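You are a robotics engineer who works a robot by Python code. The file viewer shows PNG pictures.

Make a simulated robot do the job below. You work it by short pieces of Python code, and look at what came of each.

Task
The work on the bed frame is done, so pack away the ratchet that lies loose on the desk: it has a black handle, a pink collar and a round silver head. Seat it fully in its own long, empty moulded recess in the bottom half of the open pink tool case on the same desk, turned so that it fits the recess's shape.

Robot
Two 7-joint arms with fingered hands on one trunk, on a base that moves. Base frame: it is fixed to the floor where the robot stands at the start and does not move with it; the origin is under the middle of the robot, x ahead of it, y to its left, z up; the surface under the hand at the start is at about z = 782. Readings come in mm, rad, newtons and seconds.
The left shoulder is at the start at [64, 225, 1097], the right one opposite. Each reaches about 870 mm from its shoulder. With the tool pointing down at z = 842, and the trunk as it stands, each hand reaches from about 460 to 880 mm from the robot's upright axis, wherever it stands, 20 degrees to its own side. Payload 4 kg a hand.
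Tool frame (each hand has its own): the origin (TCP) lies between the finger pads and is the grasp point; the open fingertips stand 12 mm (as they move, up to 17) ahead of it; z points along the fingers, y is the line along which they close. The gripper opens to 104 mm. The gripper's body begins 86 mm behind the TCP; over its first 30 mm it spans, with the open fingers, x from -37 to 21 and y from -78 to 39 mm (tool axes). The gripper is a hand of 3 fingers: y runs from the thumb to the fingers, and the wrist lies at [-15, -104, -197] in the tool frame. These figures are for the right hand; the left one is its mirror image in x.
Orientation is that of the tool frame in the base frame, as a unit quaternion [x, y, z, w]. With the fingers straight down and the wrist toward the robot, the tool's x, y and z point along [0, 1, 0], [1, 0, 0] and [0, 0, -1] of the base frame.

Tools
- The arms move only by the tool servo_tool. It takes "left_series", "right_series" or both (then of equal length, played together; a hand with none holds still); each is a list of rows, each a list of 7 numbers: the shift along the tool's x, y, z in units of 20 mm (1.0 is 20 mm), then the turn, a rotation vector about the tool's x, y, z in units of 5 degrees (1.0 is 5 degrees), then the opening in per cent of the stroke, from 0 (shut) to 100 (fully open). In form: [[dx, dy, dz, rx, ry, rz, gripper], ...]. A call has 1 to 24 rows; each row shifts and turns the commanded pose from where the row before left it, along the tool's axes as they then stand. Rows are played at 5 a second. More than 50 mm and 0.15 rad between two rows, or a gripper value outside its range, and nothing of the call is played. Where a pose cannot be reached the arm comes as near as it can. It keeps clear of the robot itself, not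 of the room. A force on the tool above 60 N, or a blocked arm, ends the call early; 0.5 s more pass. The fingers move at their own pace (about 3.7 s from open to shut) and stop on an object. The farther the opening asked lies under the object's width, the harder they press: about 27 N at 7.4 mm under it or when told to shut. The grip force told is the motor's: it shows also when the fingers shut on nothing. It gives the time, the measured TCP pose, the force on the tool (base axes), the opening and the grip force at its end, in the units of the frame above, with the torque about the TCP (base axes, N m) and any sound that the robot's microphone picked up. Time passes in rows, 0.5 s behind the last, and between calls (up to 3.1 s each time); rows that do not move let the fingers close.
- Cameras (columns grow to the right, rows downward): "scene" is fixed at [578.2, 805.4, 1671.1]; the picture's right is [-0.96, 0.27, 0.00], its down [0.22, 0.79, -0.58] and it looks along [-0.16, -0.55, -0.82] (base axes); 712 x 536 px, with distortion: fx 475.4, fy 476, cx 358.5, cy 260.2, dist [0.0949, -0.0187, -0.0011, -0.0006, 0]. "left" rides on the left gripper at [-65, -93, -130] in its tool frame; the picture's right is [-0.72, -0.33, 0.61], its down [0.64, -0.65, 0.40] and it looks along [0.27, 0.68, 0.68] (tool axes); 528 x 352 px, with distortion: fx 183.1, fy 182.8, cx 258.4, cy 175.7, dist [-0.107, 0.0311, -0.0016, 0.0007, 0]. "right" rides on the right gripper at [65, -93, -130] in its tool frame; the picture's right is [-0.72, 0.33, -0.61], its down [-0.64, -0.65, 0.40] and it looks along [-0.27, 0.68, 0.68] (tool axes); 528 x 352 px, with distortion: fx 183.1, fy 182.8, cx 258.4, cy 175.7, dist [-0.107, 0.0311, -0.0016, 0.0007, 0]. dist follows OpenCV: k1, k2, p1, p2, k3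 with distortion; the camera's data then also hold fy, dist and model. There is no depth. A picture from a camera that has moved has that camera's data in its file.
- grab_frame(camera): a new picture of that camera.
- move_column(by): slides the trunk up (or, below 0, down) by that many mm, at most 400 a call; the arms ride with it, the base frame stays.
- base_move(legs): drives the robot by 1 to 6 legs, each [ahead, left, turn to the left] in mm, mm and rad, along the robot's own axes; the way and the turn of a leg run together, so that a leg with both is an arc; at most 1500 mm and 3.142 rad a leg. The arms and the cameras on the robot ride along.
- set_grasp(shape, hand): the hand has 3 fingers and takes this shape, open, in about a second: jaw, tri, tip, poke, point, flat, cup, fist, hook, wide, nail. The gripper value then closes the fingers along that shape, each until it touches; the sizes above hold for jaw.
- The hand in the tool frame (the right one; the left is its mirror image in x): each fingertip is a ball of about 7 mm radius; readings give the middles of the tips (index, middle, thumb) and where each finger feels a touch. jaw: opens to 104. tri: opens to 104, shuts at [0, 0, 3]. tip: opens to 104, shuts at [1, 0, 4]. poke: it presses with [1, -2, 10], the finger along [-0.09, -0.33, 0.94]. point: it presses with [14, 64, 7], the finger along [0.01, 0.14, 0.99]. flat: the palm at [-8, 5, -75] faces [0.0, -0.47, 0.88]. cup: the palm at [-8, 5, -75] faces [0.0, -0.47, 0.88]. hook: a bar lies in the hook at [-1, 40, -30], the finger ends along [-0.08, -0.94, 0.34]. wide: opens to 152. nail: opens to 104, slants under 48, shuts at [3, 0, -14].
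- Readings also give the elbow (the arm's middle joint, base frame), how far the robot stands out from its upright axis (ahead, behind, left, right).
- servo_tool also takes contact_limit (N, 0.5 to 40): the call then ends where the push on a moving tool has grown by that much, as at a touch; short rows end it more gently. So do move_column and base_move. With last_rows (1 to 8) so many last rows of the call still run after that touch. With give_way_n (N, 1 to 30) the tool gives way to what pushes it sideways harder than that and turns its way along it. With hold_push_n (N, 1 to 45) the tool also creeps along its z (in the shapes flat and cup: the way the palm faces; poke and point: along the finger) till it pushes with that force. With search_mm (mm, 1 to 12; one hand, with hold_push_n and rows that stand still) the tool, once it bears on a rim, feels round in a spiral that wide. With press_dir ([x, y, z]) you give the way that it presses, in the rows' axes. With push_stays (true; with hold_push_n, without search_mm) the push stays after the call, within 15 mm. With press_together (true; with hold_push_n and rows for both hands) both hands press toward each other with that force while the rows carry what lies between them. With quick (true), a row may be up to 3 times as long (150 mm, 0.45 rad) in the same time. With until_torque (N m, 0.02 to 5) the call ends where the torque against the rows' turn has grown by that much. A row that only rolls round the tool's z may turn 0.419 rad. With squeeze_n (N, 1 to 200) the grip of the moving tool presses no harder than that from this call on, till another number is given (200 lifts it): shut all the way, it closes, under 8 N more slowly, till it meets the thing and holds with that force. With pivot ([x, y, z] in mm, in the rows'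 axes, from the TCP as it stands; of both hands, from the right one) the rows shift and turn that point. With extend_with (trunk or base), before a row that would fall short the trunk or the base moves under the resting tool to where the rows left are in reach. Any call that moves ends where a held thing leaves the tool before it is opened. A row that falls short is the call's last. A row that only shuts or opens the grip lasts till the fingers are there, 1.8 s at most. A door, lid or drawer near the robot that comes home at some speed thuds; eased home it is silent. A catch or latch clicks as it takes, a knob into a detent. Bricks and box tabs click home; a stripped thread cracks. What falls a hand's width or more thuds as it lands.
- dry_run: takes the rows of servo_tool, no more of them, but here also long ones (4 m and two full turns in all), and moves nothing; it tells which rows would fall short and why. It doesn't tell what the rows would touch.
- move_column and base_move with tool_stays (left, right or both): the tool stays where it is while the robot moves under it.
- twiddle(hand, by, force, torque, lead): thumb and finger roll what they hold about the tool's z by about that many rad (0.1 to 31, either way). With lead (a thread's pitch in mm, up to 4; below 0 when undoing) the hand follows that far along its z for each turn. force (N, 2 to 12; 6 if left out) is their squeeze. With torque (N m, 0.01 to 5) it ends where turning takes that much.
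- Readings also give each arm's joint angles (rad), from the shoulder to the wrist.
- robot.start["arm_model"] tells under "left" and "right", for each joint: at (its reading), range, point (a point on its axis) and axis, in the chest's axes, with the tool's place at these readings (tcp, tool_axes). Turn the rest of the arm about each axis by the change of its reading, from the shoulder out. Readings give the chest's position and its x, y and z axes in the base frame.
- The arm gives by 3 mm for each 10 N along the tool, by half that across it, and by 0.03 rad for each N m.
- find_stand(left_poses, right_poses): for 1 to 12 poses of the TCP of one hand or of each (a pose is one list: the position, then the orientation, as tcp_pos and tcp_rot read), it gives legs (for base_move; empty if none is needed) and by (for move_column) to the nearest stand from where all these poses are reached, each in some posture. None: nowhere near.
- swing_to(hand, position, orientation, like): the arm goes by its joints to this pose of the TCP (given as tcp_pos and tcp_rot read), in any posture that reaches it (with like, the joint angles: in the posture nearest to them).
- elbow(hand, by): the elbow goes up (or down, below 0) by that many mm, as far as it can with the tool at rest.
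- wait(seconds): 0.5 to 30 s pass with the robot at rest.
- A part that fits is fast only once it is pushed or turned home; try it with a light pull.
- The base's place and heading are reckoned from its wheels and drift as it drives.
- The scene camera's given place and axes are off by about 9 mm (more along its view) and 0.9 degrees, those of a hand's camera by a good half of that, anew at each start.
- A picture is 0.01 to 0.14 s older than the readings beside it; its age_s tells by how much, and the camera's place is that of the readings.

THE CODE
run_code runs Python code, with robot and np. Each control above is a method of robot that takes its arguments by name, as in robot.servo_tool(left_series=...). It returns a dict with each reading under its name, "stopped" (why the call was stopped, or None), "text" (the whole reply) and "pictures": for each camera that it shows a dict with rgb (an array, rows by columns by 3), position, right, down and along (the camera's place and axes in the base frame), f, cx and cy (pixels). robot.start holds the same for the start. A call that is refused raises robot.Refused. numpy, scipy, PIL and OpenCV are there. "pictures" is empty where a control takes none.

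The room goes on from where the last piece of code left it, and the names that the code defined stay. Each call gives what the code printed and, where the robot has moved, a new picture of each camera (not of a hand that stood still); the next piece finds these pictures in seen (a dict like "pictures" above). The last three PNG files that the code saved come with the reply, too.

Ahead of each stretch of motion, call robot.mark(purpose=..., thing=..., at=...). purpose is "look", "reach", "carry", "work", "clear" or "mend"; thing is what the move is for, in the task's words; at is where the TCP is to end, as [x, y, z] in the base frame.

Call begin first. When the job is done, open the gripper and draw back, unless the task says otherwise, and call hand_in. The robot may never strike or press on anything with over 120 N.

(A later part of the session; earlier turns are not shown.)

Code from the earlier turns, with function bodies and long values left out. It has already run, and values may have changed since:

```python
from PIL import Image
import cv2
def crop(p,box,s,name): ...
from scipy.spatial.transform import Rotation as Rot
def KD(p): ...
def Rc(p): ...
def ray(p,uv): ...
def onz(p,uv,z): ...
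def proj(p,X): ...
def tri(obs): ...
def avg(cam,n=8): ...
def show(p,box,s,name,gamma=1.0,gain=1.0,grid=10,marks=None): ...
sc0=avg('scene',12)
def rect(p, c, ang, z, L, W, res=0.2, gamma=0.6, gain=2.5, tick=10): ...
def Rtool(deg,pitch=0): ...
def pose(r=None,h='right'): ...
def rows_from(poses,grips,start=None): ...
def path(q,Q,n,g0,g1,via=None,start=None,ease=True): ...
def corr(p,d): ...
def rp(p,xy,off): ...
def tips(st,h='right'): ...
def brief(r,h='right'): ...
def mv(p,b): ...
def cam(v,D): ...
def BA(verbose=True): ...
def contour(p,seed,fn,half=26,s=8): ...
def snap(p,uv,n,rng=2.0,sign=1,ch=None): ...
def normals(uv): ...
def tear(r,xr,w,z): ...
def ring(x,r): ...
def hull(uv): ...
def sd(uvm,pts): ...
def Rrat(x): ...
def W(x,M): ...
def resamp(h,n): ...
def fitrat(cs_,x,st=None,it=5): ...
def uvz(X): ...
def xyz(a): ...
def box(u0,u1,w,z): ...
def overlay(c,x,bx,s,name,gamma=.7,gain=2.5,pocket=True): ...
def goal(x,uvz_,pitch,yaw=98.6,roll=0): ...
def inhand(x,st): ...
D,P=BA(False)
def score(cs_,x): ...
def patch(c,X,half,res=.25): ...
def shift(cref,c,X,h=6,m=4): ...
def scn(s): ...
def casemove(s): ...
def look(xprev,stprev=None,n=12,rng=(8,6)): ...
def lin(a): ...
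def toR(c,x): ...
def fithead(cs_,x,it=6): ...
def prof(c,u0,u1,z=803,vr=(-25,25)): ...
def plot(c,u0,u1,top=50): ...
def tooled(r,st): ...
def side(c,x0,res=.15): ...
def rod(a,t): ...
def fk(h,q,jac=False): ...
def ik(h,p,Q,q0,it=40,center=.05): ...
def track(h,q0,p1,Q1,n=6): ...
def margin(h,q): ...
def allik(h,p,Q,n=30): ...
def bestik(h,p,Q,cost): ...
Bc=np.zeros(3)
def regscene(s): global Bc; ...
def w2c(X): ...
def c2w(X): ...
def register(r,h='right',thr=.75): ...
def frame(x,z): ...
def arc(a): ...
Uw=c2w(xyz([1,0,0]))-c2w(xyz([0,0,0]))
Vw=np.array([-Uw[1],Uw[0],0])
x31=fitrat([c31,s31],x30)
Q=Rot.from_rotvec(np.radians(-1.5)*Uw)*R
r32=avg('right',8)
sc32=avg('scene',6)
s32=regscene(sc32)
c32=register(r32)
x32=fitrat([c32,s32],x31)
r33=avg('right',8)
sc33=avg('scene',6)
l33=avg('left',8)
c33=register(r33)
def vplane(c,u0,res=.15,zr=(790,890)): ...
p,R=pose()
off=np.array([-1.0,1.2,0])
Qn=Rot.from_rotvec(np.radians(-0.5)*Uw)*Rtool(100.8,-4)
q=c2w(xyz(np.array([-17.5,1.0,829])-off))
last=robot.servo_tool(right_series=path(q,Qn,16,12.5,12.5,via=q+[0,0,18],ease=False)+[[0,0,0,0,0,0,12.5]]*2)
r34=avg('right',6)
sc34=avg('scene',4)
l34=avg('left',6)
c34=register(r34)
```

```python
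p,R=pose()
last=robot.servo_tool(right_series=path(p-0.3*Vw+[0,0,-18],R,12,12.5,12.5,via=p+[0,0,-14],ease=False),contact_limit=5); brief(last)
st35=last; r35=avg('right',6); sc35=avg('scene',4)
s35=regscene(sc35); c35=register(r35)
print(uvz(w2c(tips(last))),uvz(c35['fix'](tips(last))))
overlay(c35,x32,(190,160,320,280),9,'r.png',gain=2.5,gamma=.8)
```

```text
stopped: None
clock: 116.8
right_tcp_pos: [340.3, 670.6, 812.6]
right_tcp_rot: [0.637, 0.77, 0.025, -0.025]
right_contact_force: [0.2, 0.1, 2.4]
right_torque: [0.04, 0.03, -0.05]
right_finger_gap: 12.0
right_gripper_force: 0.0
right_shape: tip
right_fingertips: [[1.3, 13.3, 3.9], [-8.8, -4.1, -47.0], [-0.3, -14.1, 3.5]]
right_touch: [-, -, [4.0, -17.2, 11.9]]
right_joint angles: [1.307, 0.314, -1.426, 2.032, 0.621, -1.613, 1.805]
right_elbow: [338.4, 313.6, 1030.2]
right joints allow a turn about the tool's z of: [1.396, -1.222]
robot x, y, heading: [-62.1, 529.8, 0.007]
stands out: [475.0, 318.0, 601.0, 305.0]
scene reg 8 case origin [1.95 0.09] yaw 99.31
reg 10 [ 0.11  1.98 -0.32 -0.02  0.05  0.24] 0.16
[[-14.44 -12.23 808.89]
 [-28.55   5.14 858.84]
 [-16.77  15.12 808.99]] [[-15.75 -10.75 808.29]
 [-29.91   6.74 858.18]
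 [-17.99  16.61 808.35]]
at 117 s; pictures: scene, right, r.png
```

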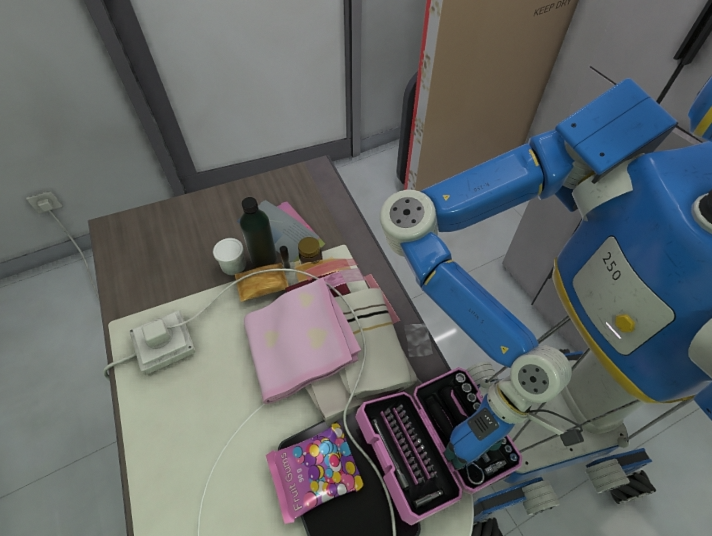

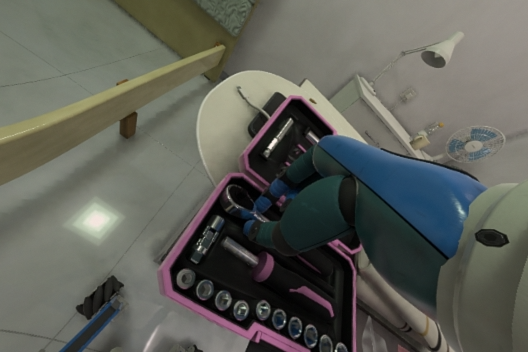

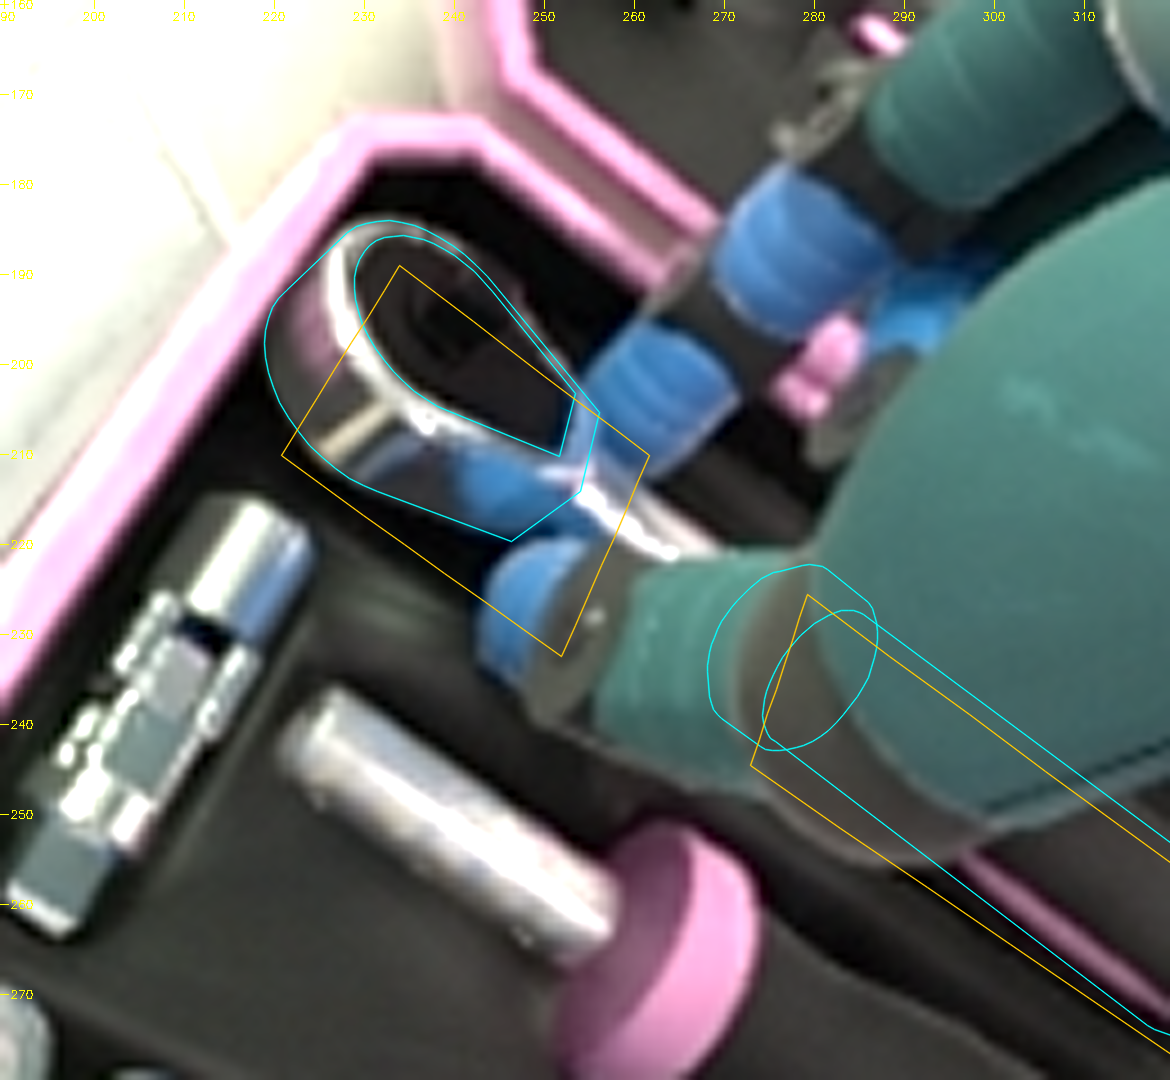

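```python
p,R=pose()
rows=path(p-0.5*Vw-0.7*Uw+[0,0,-0.7],Rot.from_rotvec(np.radians(2.5)*Uw)*R,2,12.5,12.5,ease=False)+[[0,0,0,0,0,0,12.5]]+[[0]*7]*4
last=robot.servo_tool(right_series=rows,squeeze_n=9); brief(last)
st36=last; r36=avg('right',6); sc36=avg('scene',4)
s36=regscene(sc36); c36=register(r36)
print(uvz(w2c(tips(last))),uvz(c36['fix'](tips(last))))
overlay(c36,x32,(190,160,320,280),9,'r.png',gain=2.5,gamma=.8)
```

```text
stopped: None
clock: 119.5
right_tcp_pos: [342.0, 669.5, 811.7]
right_tcp_rot: [0.635, 0.771, 0.01, -0.04]
right_contact_force: [1.3, 0.0, 3.4]
right_mean force: [0.44, 0.18, 4.22]
right_torque: [0.03, 0.0, 0.01]
right_finger_gap: 2.6
right_gripper_force: 9.2
right_shape: tip
right_fingertips: [[0.3, 8.0, 3.8], [-8.3, -3.1, -56.7], [0.0, -11.2, 3.1]]
right_touch: [[0.4, 3.9, 4.9], -, [0.9, -7.2, 3.5]]
right_joint angles: [1.302, 0.321, -1.407, 2.012, 0.665, -1.592, 1.773]
right_elbow: [339.3, 308.6, 1030.1]
right joints allow a turn about the tool's z of: [1.396, -1.222]
robot x, y, heading: [-62.0, 529.8, 0.007]
stands out: [474.0, 318.0, 601.0, 305.0]
scene reg 8 case origin [1.88 0.35] yaw 99.41
reg 11 [-0.06  0.5   1.18 -0.21  0.02  0.28] 0.16
[[-16.83  -8.52 807.65]
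 [-30.17   0.06 867.7 ]
 [-17.76  10.62 809.01]] [[-17.64  -8.39 806.31]
 [-31.03   0.17 866.35]
 [-18.45  10.76 807.69]]
at 119 s; pictures: scene, right, r.png
```

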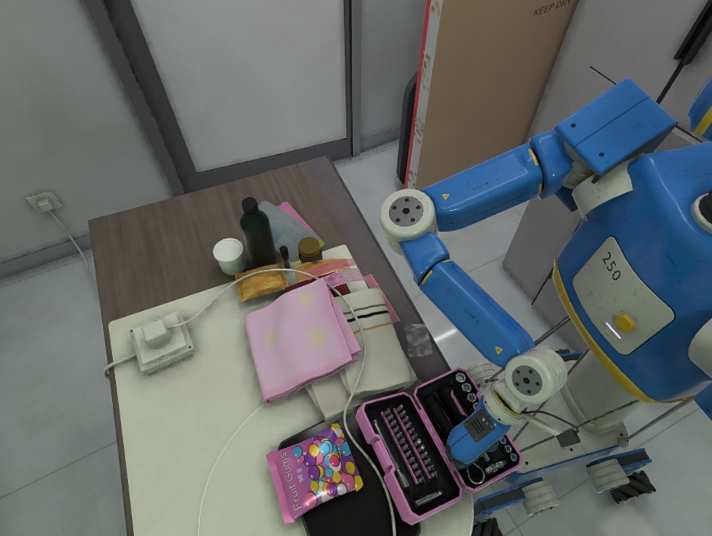

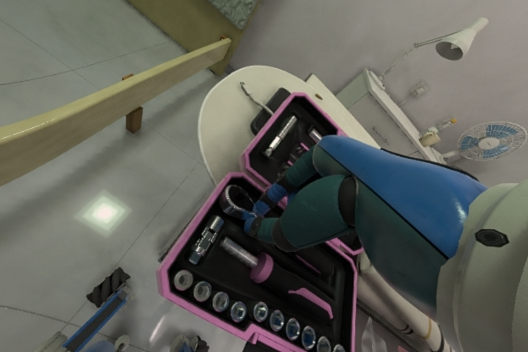

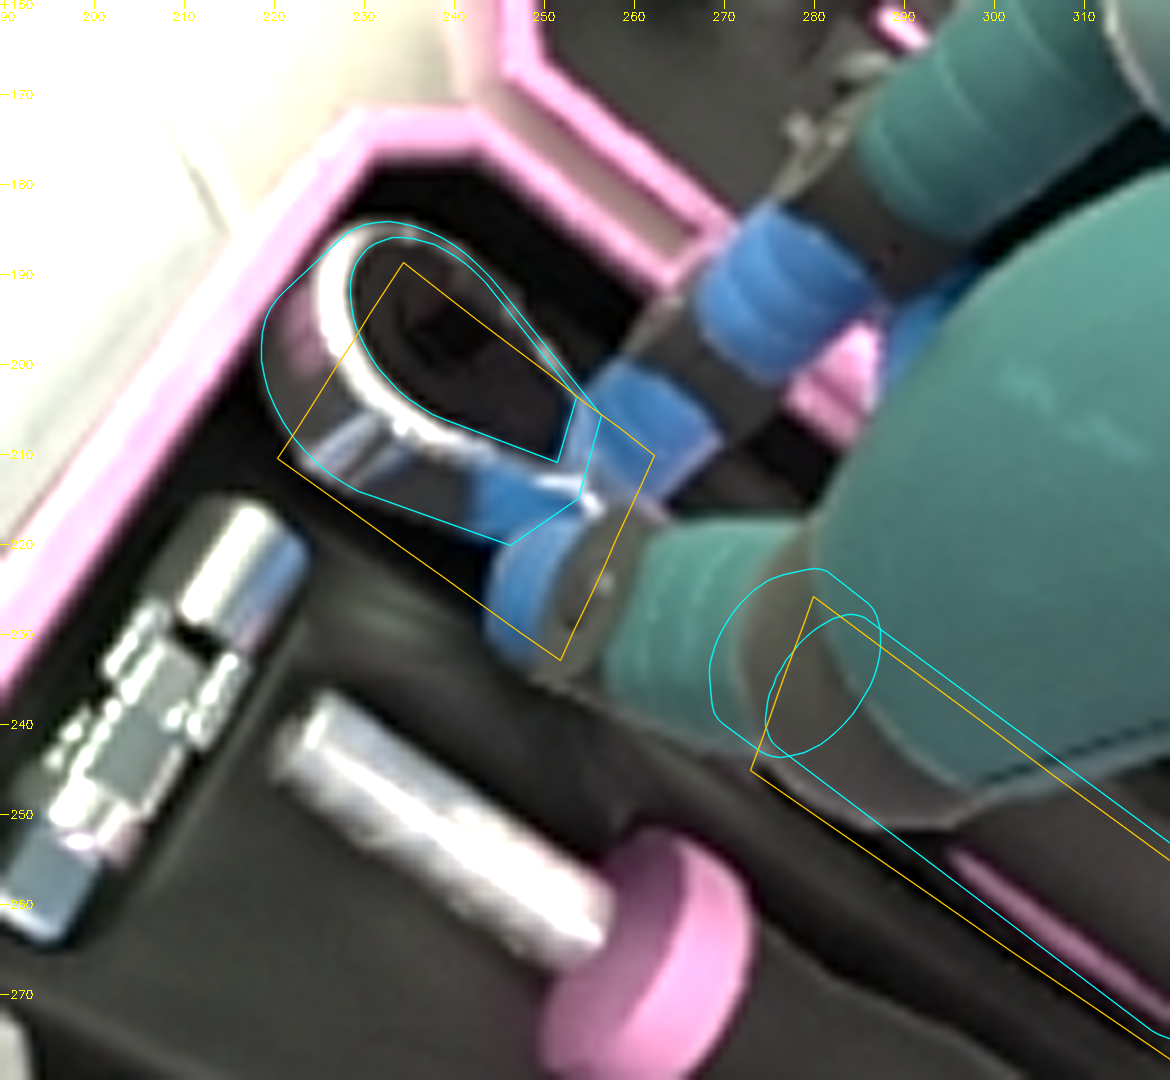

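```python
p,R=pose(); piv=c2w(xyz([-117,-1,804.5])); p28,R28=p,R
s=(1-np.cos(np.pi*np.arange(1,8)/7))/2
rows=rows_from([arc(10*a) for a in s],[0]*7)
last=robot.servo_tool(right_series=rows); brief(last)
st37=last; r37=avg('right',4); sc37=avg('scene',4); l37=avg('left',4)
s37=regscene(sc37); c37=register(r37)
print(uvz(w2c(tips(last))),uvz(c37['fix'](tips(last))))
show(r37,(190,160,320,280),9,'r.png',gain=2.5,gamma=.8); show(l37,(420,20,528,140),8,'l.png',gain=2,gamma=.8)
```

```text
stopped: None
clock: 121.1
right_tcp_pos: [342.4, 666.1, 826.4]
right_tcp_rot: [0.63, 0.767, 0.066, -0.102]
right_contact_force: [0.1, -0.1, -0.5]
right_torque: [0.0, 0.01, 0.02]
right_finger_gap: 2.6
right_gripper_force: 9.2
right_shape: tip
right_fingertips: [[0.3, 8.0, 3.8], [-8.9, -1.6, -58.2], [0.0, -11.2, 3.1]]
right_touch: [[0.2, 3.9, 4.2], -, [1.1, -6.0, 3.7]]
right_joint angles: [1.23, 0.429, -1.353, 2.115, 0.611, -1.482, 1.81]
right_elbow: [332.6, 273.0, 1018.3]
right joints allow a turn about the tool's z of: [1.396, -1.222]
robot x, y, heading: [-62.1, 529.8, 0.007]
stands out: [468.0, 318.0, 601.0, 324.0]
scene reg 11 case origin [2.14 0.18] yaw 99.38
reg 13 [-0.05  1.07  0.38 -0.17  0.02  0.12] 1.57
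[[-19.85  -8.21 822.57]
 [-43.91  -1.04 880.79]
 [-20.98  10.93 823.7 ]] [[-20.68  -7.33 821.5 ]
 [-44.72  -0.21 879.74]
 [-21.76  11.82 822.67]]
at 121 s; pictures: scene, right, r.png, l.png
```

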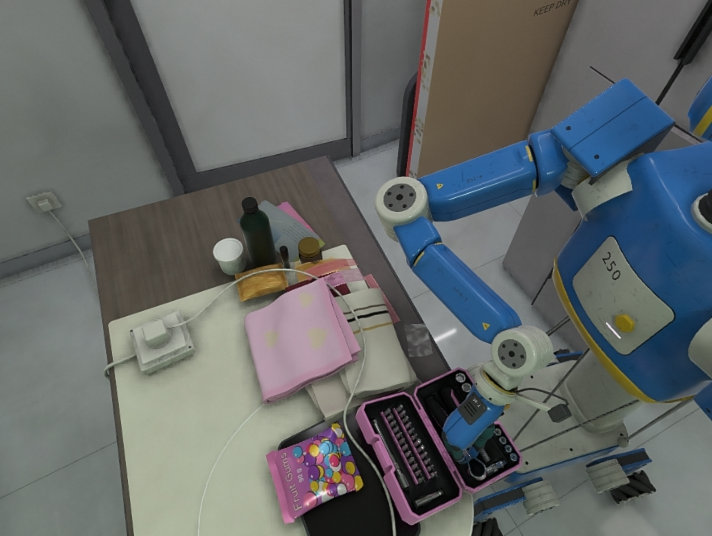

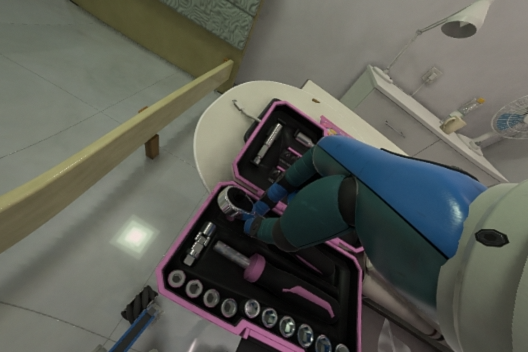

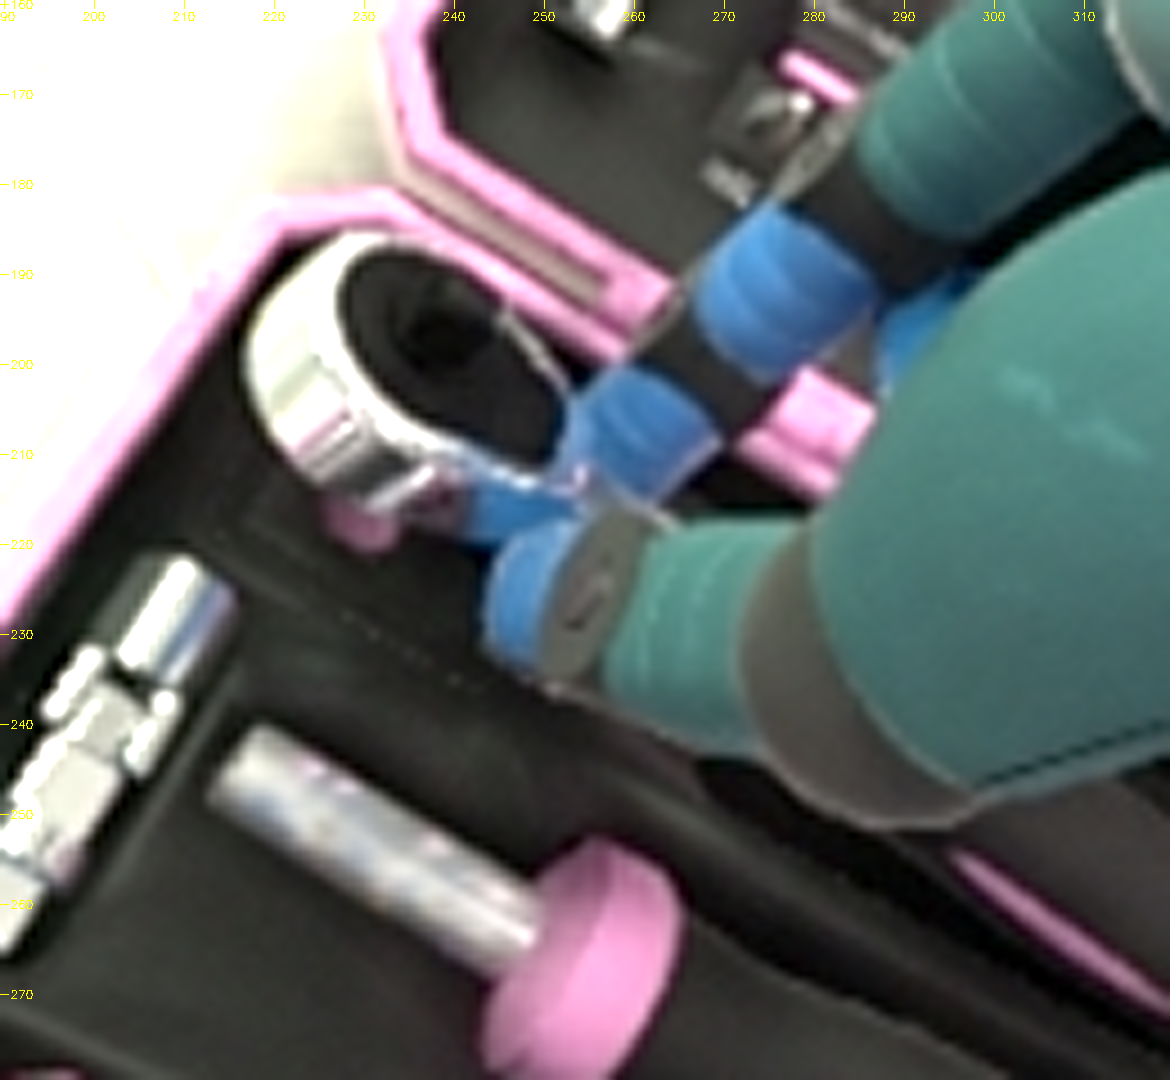

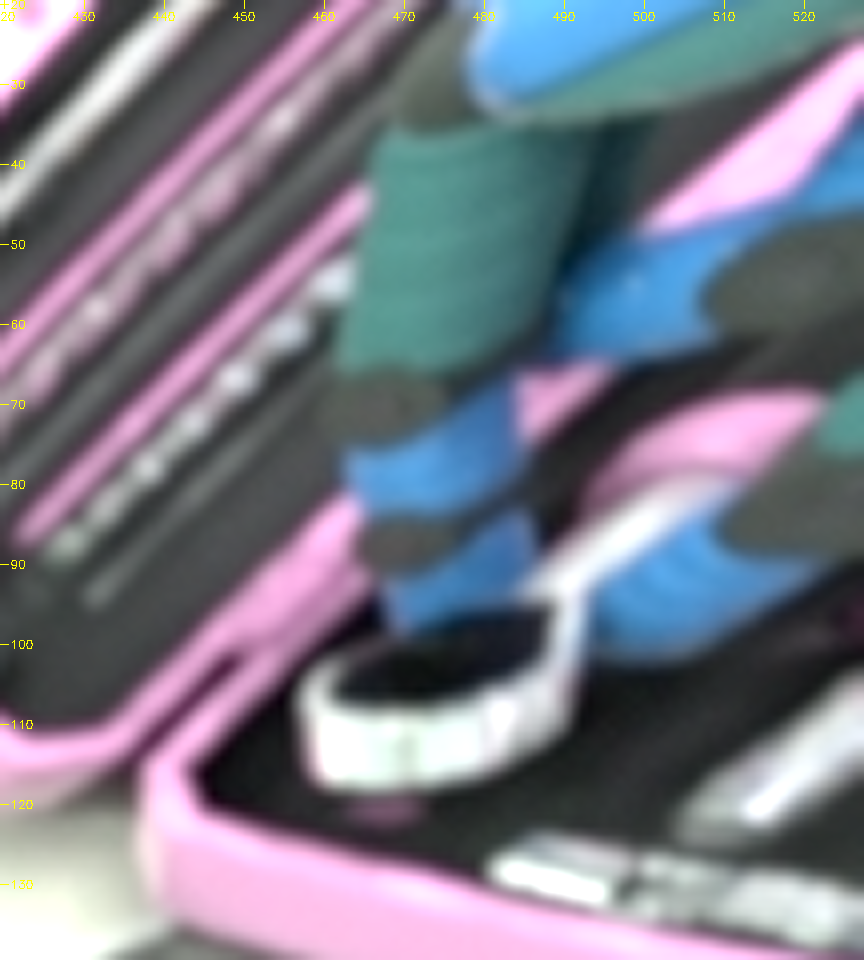

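```python
print(robot.dry_run(right_series=rows_from([arc(a) for a in (20,30,40,50,60,70,84)],[0]*7))['text'])
s=(1-np.cos(np.pi*np.arange(1,12)/11))/2
last=robot.servo_tool(right_series=rows_from([arc(10+42*a) for a in s],[0]*11)); brief(last)
st38=last; r38=avg('right',4); sc38=avg('scene',6); l38=avg('left',8)
s38=regscene(sc38)
show(r38,(190,160,340,290),8,'r.png',gain=2,gamma=.8); show(l38,(420,0,528,130),8,'l.png',gain=1.2,gamma=.8); show(sc38,(410,370,510,480),10,'s.png',gain=1.3,gamma=.8)
```

```text
every row is in reach
right fingertips at the last pose, as now bent (base frame): [[365.0, 580.0, 906.0], [368.0, 517.0, 898.0], [347.0, 575.0, 905.0]]
stopped: stopped in row 4 (right hand): the held thing left the tool; the commanded pose is now the measured one
clock: 122.2
right_tcp_pos: [343.1, 661.0, 847.0]
right_tcp_rot: [0.619, 0.757, 0.125, -0.17]
right_contact_force: [0.3, -0.8, 0.7]
right_torque: [0.06, -0.02, 0.0]
right_finger_gap: 0.2
right_gripper_force: 5.1
right_shape: tip
right_fingertips: [[1.0, 5.4, 4.4], [-9.2, -3.3, -47.6], [-0.5, -7.5, 4.2]]
right_joint angles: [1.162, 0.545, -1.299, 2.201, 0.571, -1.333, 1.848]
right_elbow: [322.6, 230.9, 1009.3]
right joints allow a turn about the tool's z of: [1.396, -4.363]
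robot x, y, heading: [-62.1, 529.8, 0.007]
stands out: [462.0, 318.0, 600.0, 363.0]
stopped in row 4 (right hand): the held thing left the tool; the commanded pose is now the measured one
scene reg 12 case origin [2.25 0.22] yaw 99.41
at 122 s; pictures: scene, right, r.png, l.png, s.png
```

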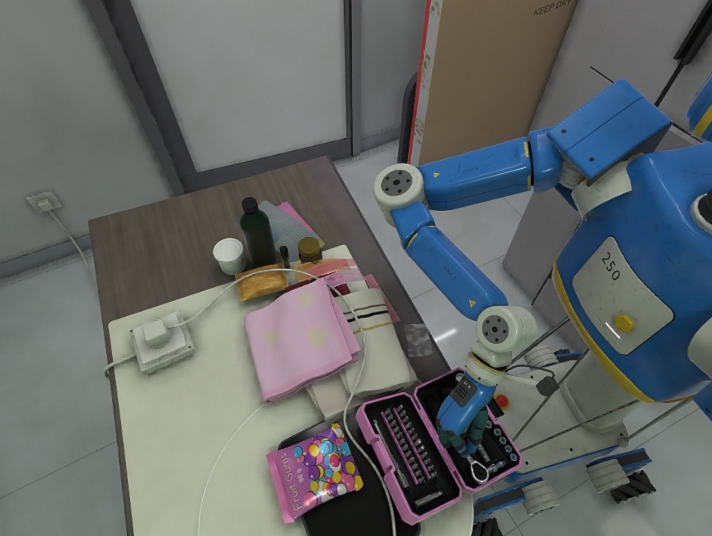

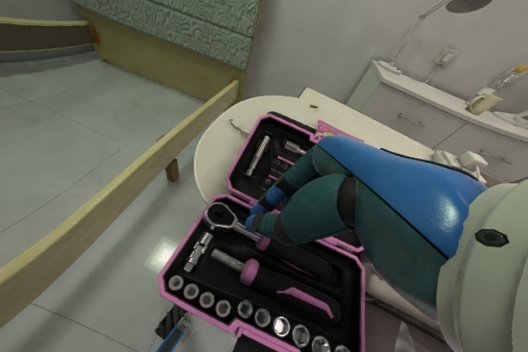

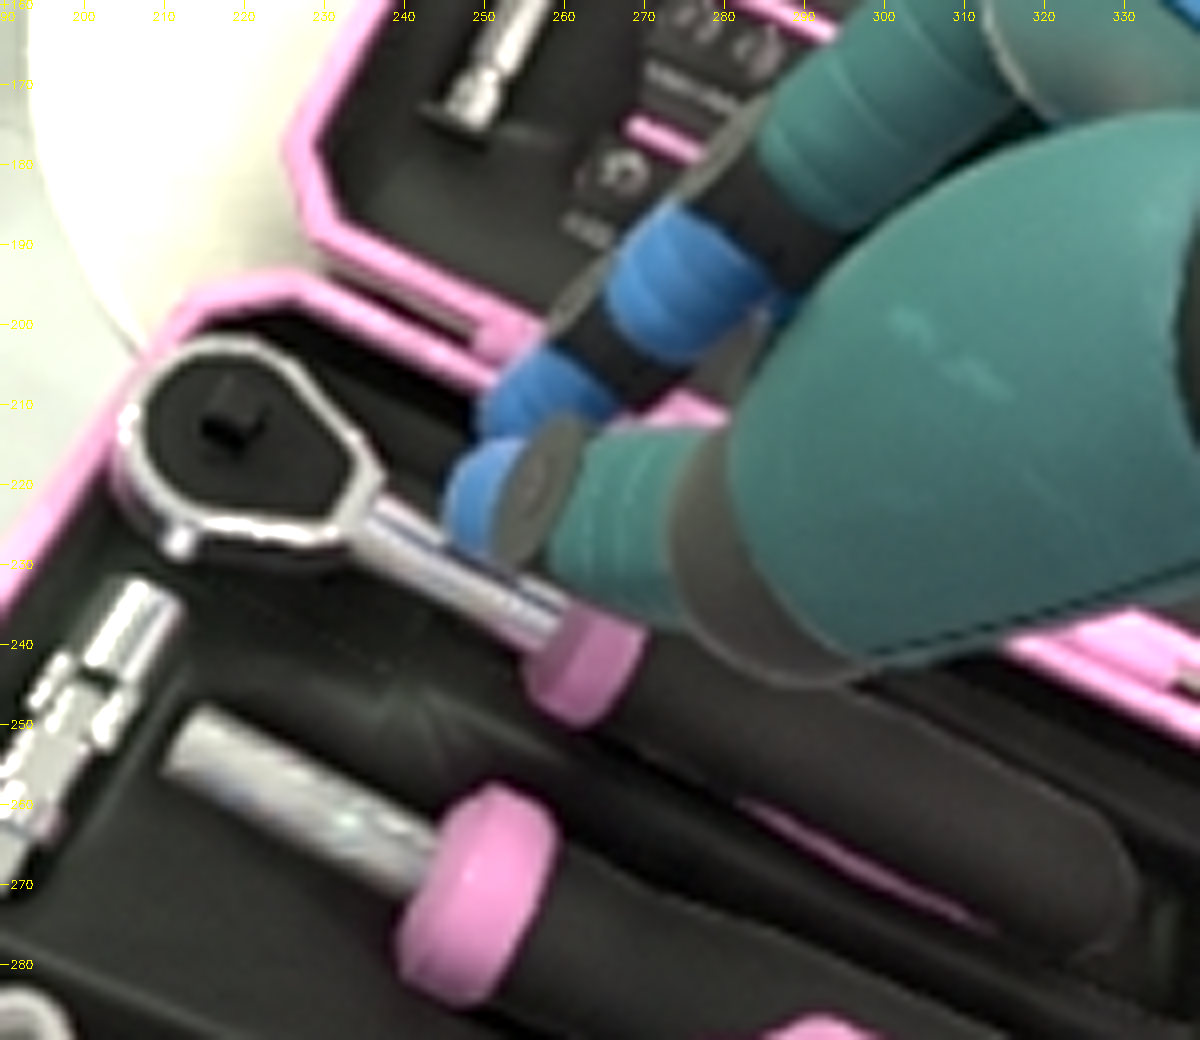

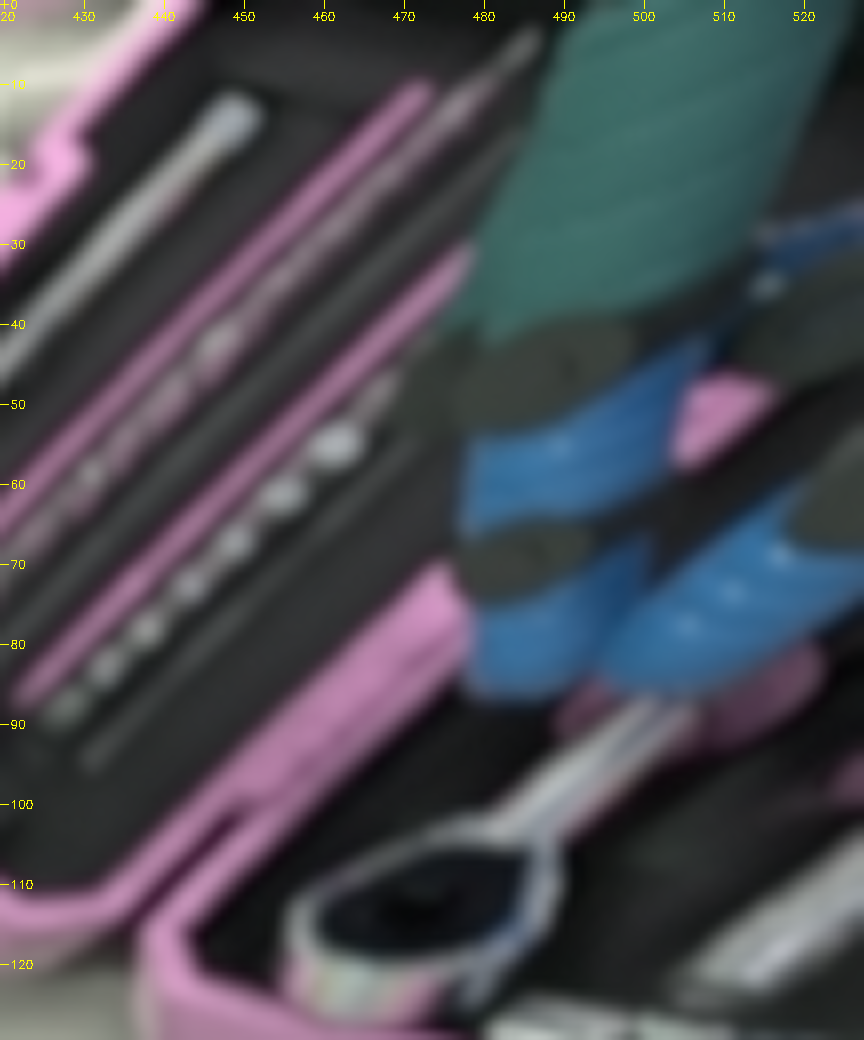

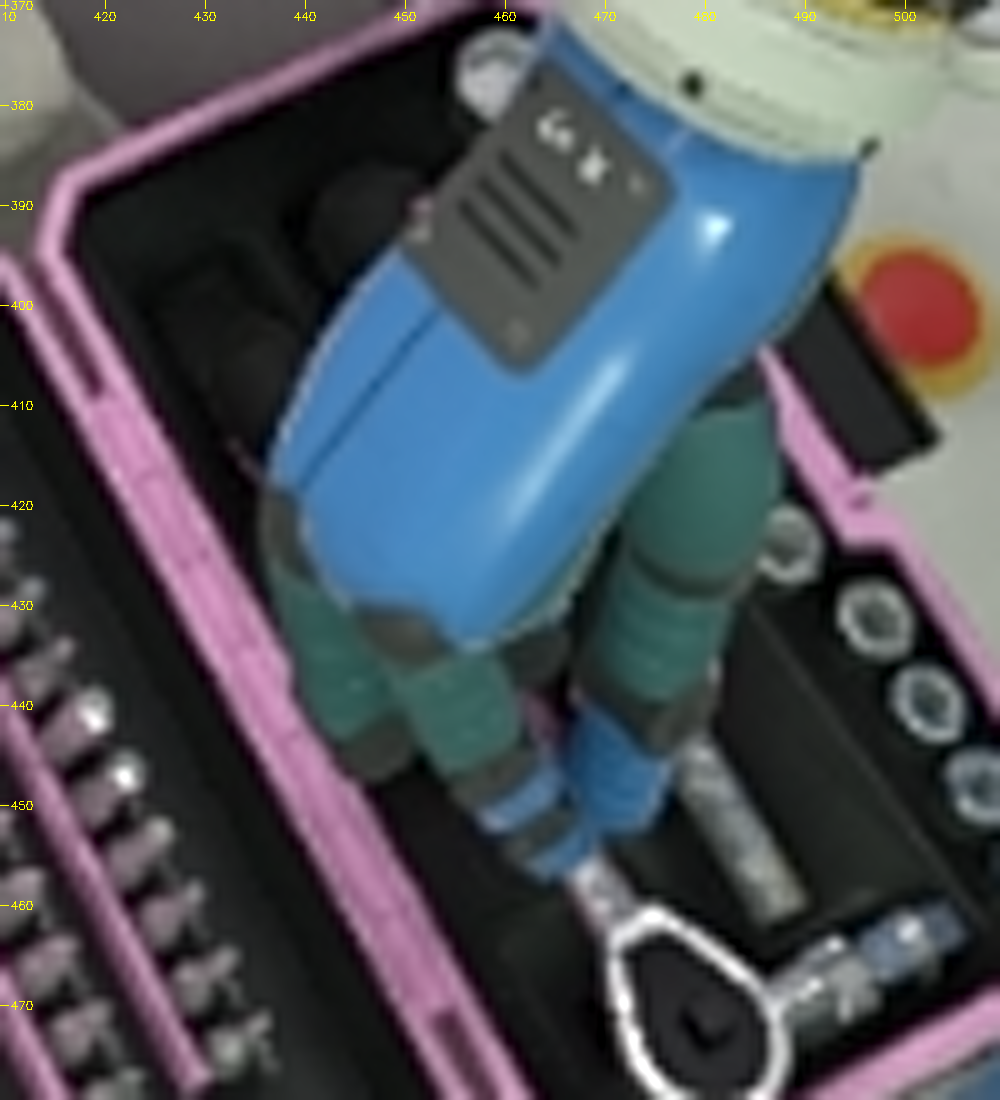

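```python
import inspect
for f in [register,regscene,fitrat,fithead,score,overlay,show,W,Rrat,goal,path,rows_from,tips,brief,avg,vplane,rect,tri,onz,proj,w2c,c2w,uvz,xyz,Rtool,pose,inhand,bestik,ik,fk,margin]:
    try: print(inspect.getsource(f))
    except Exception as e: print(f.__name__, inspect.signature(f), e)
print(last['text'])
```

```text
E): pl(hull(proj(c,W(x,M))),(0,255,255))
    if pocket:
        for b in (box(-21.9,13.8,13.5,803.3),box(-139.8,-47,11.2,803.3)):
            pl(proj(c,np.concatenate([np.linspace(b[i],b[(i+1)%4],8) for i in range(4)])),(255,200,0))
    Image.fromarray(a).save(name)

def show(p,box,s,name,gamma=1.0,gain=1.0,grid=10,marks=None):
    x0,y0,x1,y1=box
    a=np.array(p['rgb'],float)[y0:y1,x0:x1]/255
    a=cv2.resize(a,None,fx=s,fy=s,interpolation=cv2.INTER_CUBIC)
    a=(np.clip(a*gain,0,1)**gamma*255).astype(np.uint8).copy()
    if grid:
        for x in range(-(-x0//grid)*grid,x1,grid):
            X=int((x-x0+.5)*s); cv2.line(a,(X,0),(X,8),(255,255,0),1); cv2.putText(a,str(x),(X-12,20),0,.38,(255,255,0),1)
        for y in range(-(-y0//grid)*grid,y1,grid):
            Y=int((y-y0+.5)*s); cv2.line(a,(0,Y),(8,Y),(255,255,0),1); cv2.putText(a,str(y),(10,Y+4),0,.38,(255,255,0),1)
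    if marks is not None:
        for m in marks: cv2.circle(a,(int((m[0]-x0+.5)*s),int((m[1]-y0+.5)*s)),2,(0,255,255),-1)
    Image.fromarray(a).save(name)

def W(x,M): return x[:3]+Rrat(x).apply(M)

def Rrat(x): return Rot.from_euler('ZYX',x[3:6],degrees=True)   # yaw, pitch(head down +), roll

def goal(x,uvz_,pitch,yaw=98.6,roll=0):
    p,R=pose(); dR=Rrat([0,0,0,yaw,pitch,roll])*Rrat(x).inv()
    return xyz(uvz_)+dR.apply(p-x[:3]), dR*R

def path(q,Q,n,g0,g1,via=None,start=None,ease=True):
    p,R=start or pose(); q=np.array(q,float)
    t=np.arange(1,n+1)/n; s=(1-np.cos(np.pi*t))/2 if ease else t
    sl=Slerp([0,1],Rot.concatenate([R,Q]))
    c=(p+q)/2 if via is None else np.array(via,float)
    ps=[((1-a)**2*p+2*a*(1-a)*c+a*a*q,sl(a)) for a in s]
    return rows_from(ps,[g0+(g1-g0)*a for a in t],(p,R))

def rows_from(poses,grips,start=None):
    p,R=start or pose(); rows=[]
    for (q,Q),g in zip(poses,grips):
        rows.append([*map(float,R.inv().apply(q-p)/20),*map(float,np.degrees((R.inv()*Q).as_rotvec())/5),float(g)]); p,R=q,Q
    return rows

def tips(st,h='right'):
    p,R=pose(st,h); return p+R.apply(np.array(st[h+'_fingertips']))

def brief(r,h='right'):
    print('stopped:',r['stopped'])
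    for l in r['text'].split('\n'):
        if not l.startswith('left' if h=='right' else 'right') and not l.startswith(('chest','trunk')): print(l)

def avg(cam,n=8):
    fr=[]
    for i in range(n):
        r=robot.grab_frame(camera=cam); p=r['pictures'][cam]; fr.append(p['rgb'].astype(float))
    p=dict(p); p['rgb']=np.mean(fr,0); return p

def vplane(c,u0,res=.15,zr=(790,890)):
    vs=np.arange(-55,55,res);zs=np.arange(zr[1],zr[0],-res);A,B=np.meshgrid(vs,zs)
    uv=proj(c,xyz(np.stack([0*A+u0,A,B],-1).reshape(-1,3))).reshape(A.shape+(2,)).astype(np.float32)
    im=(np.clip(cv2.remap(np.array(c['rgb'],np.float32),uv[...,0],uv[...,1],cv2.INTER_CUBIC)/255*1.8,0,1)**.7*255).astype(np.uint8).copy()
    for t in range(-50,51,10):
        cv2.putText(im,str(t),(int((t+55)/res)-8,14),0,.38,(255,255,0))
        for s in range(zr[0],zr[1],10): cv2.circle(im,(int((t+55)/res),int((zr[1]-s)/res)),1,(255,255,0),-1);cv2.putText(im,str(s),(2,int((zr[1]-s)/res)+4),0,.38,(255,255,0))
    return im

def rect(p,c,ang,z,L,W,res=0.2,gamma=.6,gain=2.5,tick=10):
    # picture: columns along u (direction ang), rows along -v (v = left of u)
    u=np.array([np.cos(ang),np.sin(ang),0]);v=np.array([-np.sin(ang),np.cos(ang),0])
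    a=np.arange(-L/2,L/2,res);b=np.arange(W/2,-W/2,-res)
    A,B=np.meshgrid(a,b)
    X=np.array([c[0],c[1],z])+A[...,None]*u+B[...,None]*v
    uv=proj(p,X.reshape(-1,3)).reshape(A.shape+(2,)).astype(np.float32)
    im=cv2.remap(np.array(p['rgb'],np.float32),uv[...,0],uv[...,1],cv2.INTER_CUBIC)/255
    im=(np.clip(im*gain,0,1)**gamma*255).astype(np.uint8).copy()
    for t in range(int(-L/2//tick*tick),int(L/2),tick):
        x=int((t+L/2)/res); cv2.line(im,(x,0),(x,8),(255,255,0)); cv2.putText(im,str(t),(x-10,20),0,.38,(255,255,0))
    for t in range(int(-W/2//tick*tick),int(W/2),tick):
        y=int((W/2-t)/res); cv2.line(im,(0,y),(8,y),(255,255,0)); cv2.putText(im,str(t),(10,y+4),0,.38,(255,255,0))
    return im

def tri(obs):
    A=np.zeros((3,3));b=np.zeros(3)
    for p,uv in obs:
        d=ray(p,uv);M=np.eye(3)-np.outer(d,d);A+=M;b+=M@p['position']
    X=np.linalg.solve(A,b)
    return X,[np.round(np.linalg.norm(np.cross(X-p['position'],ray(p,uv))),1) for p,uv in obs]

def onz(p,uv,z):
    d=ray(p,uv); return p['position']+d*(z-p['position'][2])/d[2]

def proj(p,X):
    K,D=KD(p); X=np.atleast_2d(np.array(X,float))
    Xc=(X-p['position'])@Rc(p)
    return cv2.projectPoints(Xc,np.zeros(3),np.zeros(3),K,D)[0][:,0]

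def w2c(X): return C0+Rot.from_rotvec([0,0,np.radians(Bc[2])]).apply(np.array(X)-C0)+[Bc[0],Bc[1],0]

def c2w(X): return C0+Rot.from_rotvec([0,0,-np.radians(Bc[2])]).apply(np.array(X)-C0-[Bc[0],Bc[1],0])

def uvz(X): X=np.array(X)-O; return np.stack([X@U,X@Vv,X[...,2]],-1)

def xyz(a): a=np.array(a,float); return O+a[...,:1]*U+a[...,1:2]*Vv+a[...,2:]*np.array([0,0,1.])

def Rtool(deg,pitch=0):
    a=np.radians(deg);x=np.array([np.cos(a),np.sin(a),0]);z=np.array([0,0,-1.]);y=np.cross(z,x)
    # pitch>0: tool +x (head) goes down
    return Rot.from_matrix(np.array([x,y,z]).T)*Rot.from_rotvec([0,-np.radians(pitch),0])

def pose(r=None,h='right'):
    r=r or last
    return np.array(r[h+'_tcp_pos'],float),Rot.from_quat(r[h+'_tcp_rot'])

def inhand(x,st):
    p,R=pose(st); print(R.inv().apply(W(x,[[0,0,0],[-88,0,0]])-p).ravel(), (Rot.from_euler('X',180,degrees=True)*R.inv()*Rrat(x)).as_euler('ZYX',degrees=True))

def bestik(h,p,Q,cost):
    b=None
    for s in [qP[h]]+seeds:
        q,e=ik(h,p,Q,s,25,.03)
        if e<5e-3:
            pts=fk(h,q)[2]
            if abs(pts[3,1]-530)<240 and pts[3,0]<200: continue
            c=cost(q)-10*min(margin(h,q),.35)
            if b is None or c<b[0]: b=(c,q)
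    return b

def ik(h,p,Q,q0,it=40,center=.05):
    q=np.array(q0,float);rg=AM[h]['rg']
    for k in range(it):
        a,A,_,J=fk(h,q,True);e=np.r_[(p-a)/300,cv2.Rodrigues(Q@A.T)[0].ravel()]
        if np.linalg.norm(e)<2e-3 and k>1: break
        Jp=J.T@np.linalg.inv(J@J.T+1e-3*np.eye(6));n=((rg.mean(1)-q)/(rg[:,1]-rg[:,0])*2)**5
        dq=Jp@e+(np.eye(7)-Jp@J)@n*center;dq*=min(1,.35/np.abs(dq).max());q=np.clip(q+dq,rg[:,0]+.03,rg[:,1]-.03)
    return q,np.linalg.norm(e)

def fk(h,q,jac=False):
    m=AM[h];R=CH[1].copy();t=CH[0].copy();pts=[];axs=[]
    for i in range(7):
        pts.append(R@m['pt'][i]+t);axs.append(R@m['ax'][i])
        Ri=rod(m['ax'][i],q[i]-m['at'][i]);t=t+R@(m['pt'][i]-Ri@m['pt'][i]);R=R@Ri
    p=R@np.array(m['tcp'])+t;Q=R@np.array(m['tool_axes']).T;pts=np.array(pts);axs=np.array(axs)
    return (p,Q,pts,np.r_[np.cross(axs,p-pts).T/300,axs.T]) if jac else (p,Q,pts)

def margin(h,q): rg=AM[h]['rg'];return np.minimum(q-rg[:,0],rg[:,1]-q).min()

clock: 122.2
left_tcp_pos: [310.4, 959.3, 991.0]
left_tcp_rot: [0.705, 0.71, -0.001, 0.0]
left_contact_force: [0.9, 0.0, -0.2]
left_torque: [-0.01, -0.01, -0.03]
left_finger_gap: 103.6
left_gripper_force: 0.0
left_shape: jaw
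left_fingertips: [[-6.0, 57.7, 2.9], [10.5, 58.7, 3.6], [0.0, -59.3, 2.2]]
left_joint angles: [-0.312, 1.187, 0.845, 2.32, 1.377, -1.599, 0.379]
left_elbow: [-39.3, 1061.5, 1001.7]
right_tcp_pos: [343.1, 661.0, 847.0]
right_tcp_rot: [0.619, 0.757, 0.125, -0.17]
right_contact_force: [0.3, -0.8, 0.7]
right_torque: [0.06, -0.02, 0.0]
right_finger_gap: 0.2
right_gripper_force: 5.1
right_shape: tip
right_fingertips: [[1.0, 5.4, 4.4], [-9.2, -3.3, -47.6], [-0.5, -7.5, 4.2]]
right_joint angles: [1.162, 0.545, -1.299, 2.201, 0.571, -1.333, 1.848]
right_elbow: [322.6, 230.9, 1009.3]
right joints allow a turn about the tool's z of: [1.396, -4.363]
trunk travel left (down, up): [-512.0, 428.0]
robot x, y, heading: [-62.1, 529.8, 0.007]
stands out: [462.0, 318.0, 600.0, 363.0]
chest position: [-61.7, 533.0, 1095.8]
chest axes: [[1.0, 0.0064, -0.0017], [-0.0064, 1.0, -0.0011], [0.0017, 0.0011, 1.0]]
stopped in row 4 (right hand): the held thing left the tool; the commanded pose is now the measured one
at 122 s; pictures: none, as the robot has not moved
```

```python
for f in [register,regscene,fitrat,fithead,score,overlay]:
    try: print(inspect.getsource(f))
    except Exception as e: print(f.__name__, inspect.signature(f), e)
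c38=register(r38); k38=regscene(s38)
print(Bc)
show(r38,(0,0,528,352),2,'a.png',.7,1.3,grid=20)
show(sc38,(430,380,530,500),8,'b.png',.7,1.5)
show(l38,(0,0,528,352),2,'c.png',.7,1.3,grid=20)
```

```text
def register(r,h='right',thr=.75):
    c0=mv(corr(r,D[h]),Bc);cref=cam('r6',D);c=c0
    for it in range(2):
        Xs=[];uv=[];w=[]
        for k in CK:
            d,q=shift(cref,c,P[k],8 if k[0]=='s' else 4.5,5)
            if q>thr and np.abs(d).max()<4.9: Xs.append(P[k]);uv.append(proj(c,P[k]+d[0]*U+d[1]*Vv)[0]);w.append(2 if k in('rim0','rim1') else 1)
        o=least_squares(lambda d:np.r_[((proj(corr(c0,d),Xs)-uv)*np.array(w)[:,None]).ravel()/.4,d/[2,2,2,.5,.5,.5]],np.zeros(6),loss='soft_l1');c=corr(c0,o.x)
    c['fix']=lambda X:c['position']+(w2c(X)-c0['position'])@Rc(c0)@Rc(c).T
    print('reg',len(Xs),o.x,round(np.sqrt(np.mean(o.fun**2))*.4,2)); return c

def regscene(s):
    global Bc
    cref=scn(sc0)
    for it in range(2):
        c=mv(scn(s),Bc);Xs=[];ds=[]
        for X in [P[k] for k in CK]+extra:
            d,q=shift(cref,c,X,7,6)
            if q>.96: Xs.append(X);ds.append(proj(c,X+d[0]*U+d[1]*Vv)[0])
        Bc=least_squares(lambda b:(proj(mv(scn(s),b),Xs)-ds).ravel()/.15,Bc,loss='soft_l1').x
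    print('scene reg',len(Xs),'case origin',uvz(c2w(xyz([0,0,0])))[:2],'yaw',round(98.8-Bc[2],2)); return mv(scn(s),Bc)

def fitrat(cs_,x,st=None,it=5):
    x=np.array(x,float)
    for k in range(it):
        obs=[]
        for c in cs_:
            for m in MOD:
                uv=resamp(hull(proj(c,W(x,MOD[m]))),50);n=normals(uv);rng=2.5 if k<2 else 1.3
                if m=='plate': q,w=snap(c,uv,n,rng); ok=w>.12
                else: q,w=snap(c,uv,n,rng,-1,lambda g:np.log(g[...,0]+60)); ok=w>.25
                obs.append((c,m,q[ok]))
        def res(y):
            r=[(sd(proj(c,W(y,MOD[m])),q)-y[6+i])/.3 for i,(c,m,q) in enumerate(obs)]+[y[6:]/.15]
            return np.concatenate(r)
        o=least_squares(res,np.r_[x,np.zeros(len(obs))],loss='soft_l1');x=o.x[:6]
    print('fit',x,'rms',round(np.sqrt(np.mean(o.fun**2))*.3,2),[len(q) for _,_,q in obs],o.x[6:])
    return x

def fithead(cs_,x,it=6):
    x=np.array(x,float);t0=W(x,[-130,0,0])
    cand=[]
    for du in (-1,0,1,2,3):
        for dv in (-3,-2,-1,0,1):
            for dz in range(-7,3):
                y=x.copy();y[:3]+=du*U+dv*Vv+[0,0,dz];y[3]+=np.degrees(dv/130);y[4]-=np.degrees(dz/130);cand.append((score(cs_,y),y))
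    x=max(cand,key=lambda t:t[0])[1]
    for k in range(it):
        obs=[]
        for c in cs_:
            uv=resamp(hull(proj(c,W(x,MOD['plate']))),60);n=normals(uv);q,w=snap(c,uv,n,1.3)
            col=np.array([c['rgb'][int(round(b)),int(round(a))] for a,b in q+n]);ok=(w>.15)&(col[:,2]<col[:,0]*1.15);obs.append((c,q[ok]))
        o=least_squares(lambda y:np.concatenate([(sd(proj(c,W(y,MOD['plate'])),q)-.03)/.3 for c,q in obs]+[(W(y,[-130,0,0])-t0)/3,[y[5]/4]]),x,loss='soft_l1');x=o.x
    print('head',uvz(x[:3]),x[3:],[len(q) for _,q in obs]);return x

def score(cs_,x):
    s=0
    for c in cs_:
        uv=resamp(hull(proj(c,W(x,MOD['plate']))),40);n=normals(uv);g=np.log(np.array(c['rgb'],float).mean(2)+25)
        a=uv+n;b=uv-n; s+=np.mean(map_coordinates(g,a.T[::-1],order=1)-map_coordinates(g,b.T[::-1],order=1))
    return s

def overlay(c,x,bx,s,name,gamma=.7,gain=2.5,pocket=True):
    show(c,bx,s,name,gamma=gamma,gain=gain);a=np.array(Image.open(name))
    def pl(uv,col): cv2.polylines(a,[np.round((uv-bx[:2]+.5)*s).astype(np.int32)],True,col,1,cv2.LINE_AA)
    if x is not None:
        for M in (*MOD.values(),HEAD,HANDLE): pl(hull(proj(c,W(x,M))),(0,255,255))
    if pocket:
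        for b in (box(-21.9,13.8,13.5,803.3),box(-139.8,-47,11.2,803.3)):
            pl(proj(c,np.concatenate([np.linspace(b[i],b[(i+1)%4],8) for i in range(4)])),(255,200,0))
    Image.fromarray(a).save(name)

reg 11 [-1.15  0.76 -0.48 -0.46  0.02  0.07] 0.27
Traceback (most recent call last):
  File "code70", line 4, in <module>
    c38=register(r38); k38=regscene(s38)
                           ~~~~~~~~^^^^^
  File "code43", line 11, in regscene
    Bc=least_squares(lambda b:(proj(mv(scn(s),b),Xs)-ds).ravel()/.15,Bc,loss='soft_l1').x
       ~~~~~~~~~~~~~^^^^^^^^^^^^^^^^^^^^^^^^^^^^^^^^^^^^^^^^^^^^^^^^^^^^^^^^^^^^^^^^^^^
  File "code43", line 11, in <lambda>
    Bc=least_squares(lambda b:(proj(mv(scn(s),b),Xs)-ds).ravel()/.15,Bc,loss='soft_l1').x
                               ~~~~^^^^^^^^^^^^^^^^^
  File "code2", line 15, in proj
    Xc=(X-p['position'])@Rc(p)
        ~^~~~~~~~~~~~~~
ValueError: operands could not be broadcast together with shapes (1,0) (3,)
at 122 s; pictures: none, as the robot has not moved
```

```python
print(type(s38), type(sc38), s38['position'], sc38['position'], sc0['position'])
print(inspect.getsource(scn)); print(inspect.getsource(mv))
show(r38,(0,0,528,352),2,'a.png',.7,1.3,grid=20)
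show(sc38,(430,380,530,500),8,'b.png',.7,1.5)
show(l38,(0,0,528,352),2,'c.png',.7,1.3,grid=20)
```

```text
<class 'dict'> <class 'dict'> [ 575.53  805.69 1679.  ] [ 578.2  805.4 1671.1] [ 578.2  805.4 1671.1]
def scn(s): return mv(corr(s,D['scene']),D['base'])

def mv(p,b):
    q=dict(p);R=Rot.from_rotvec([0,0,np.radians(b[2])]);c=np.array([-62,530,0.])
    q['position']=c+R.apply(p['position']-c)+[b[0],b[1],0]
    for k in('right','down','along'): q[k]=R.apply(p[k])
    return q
at 122 s; pictures: a.png, b.png, c.png
```

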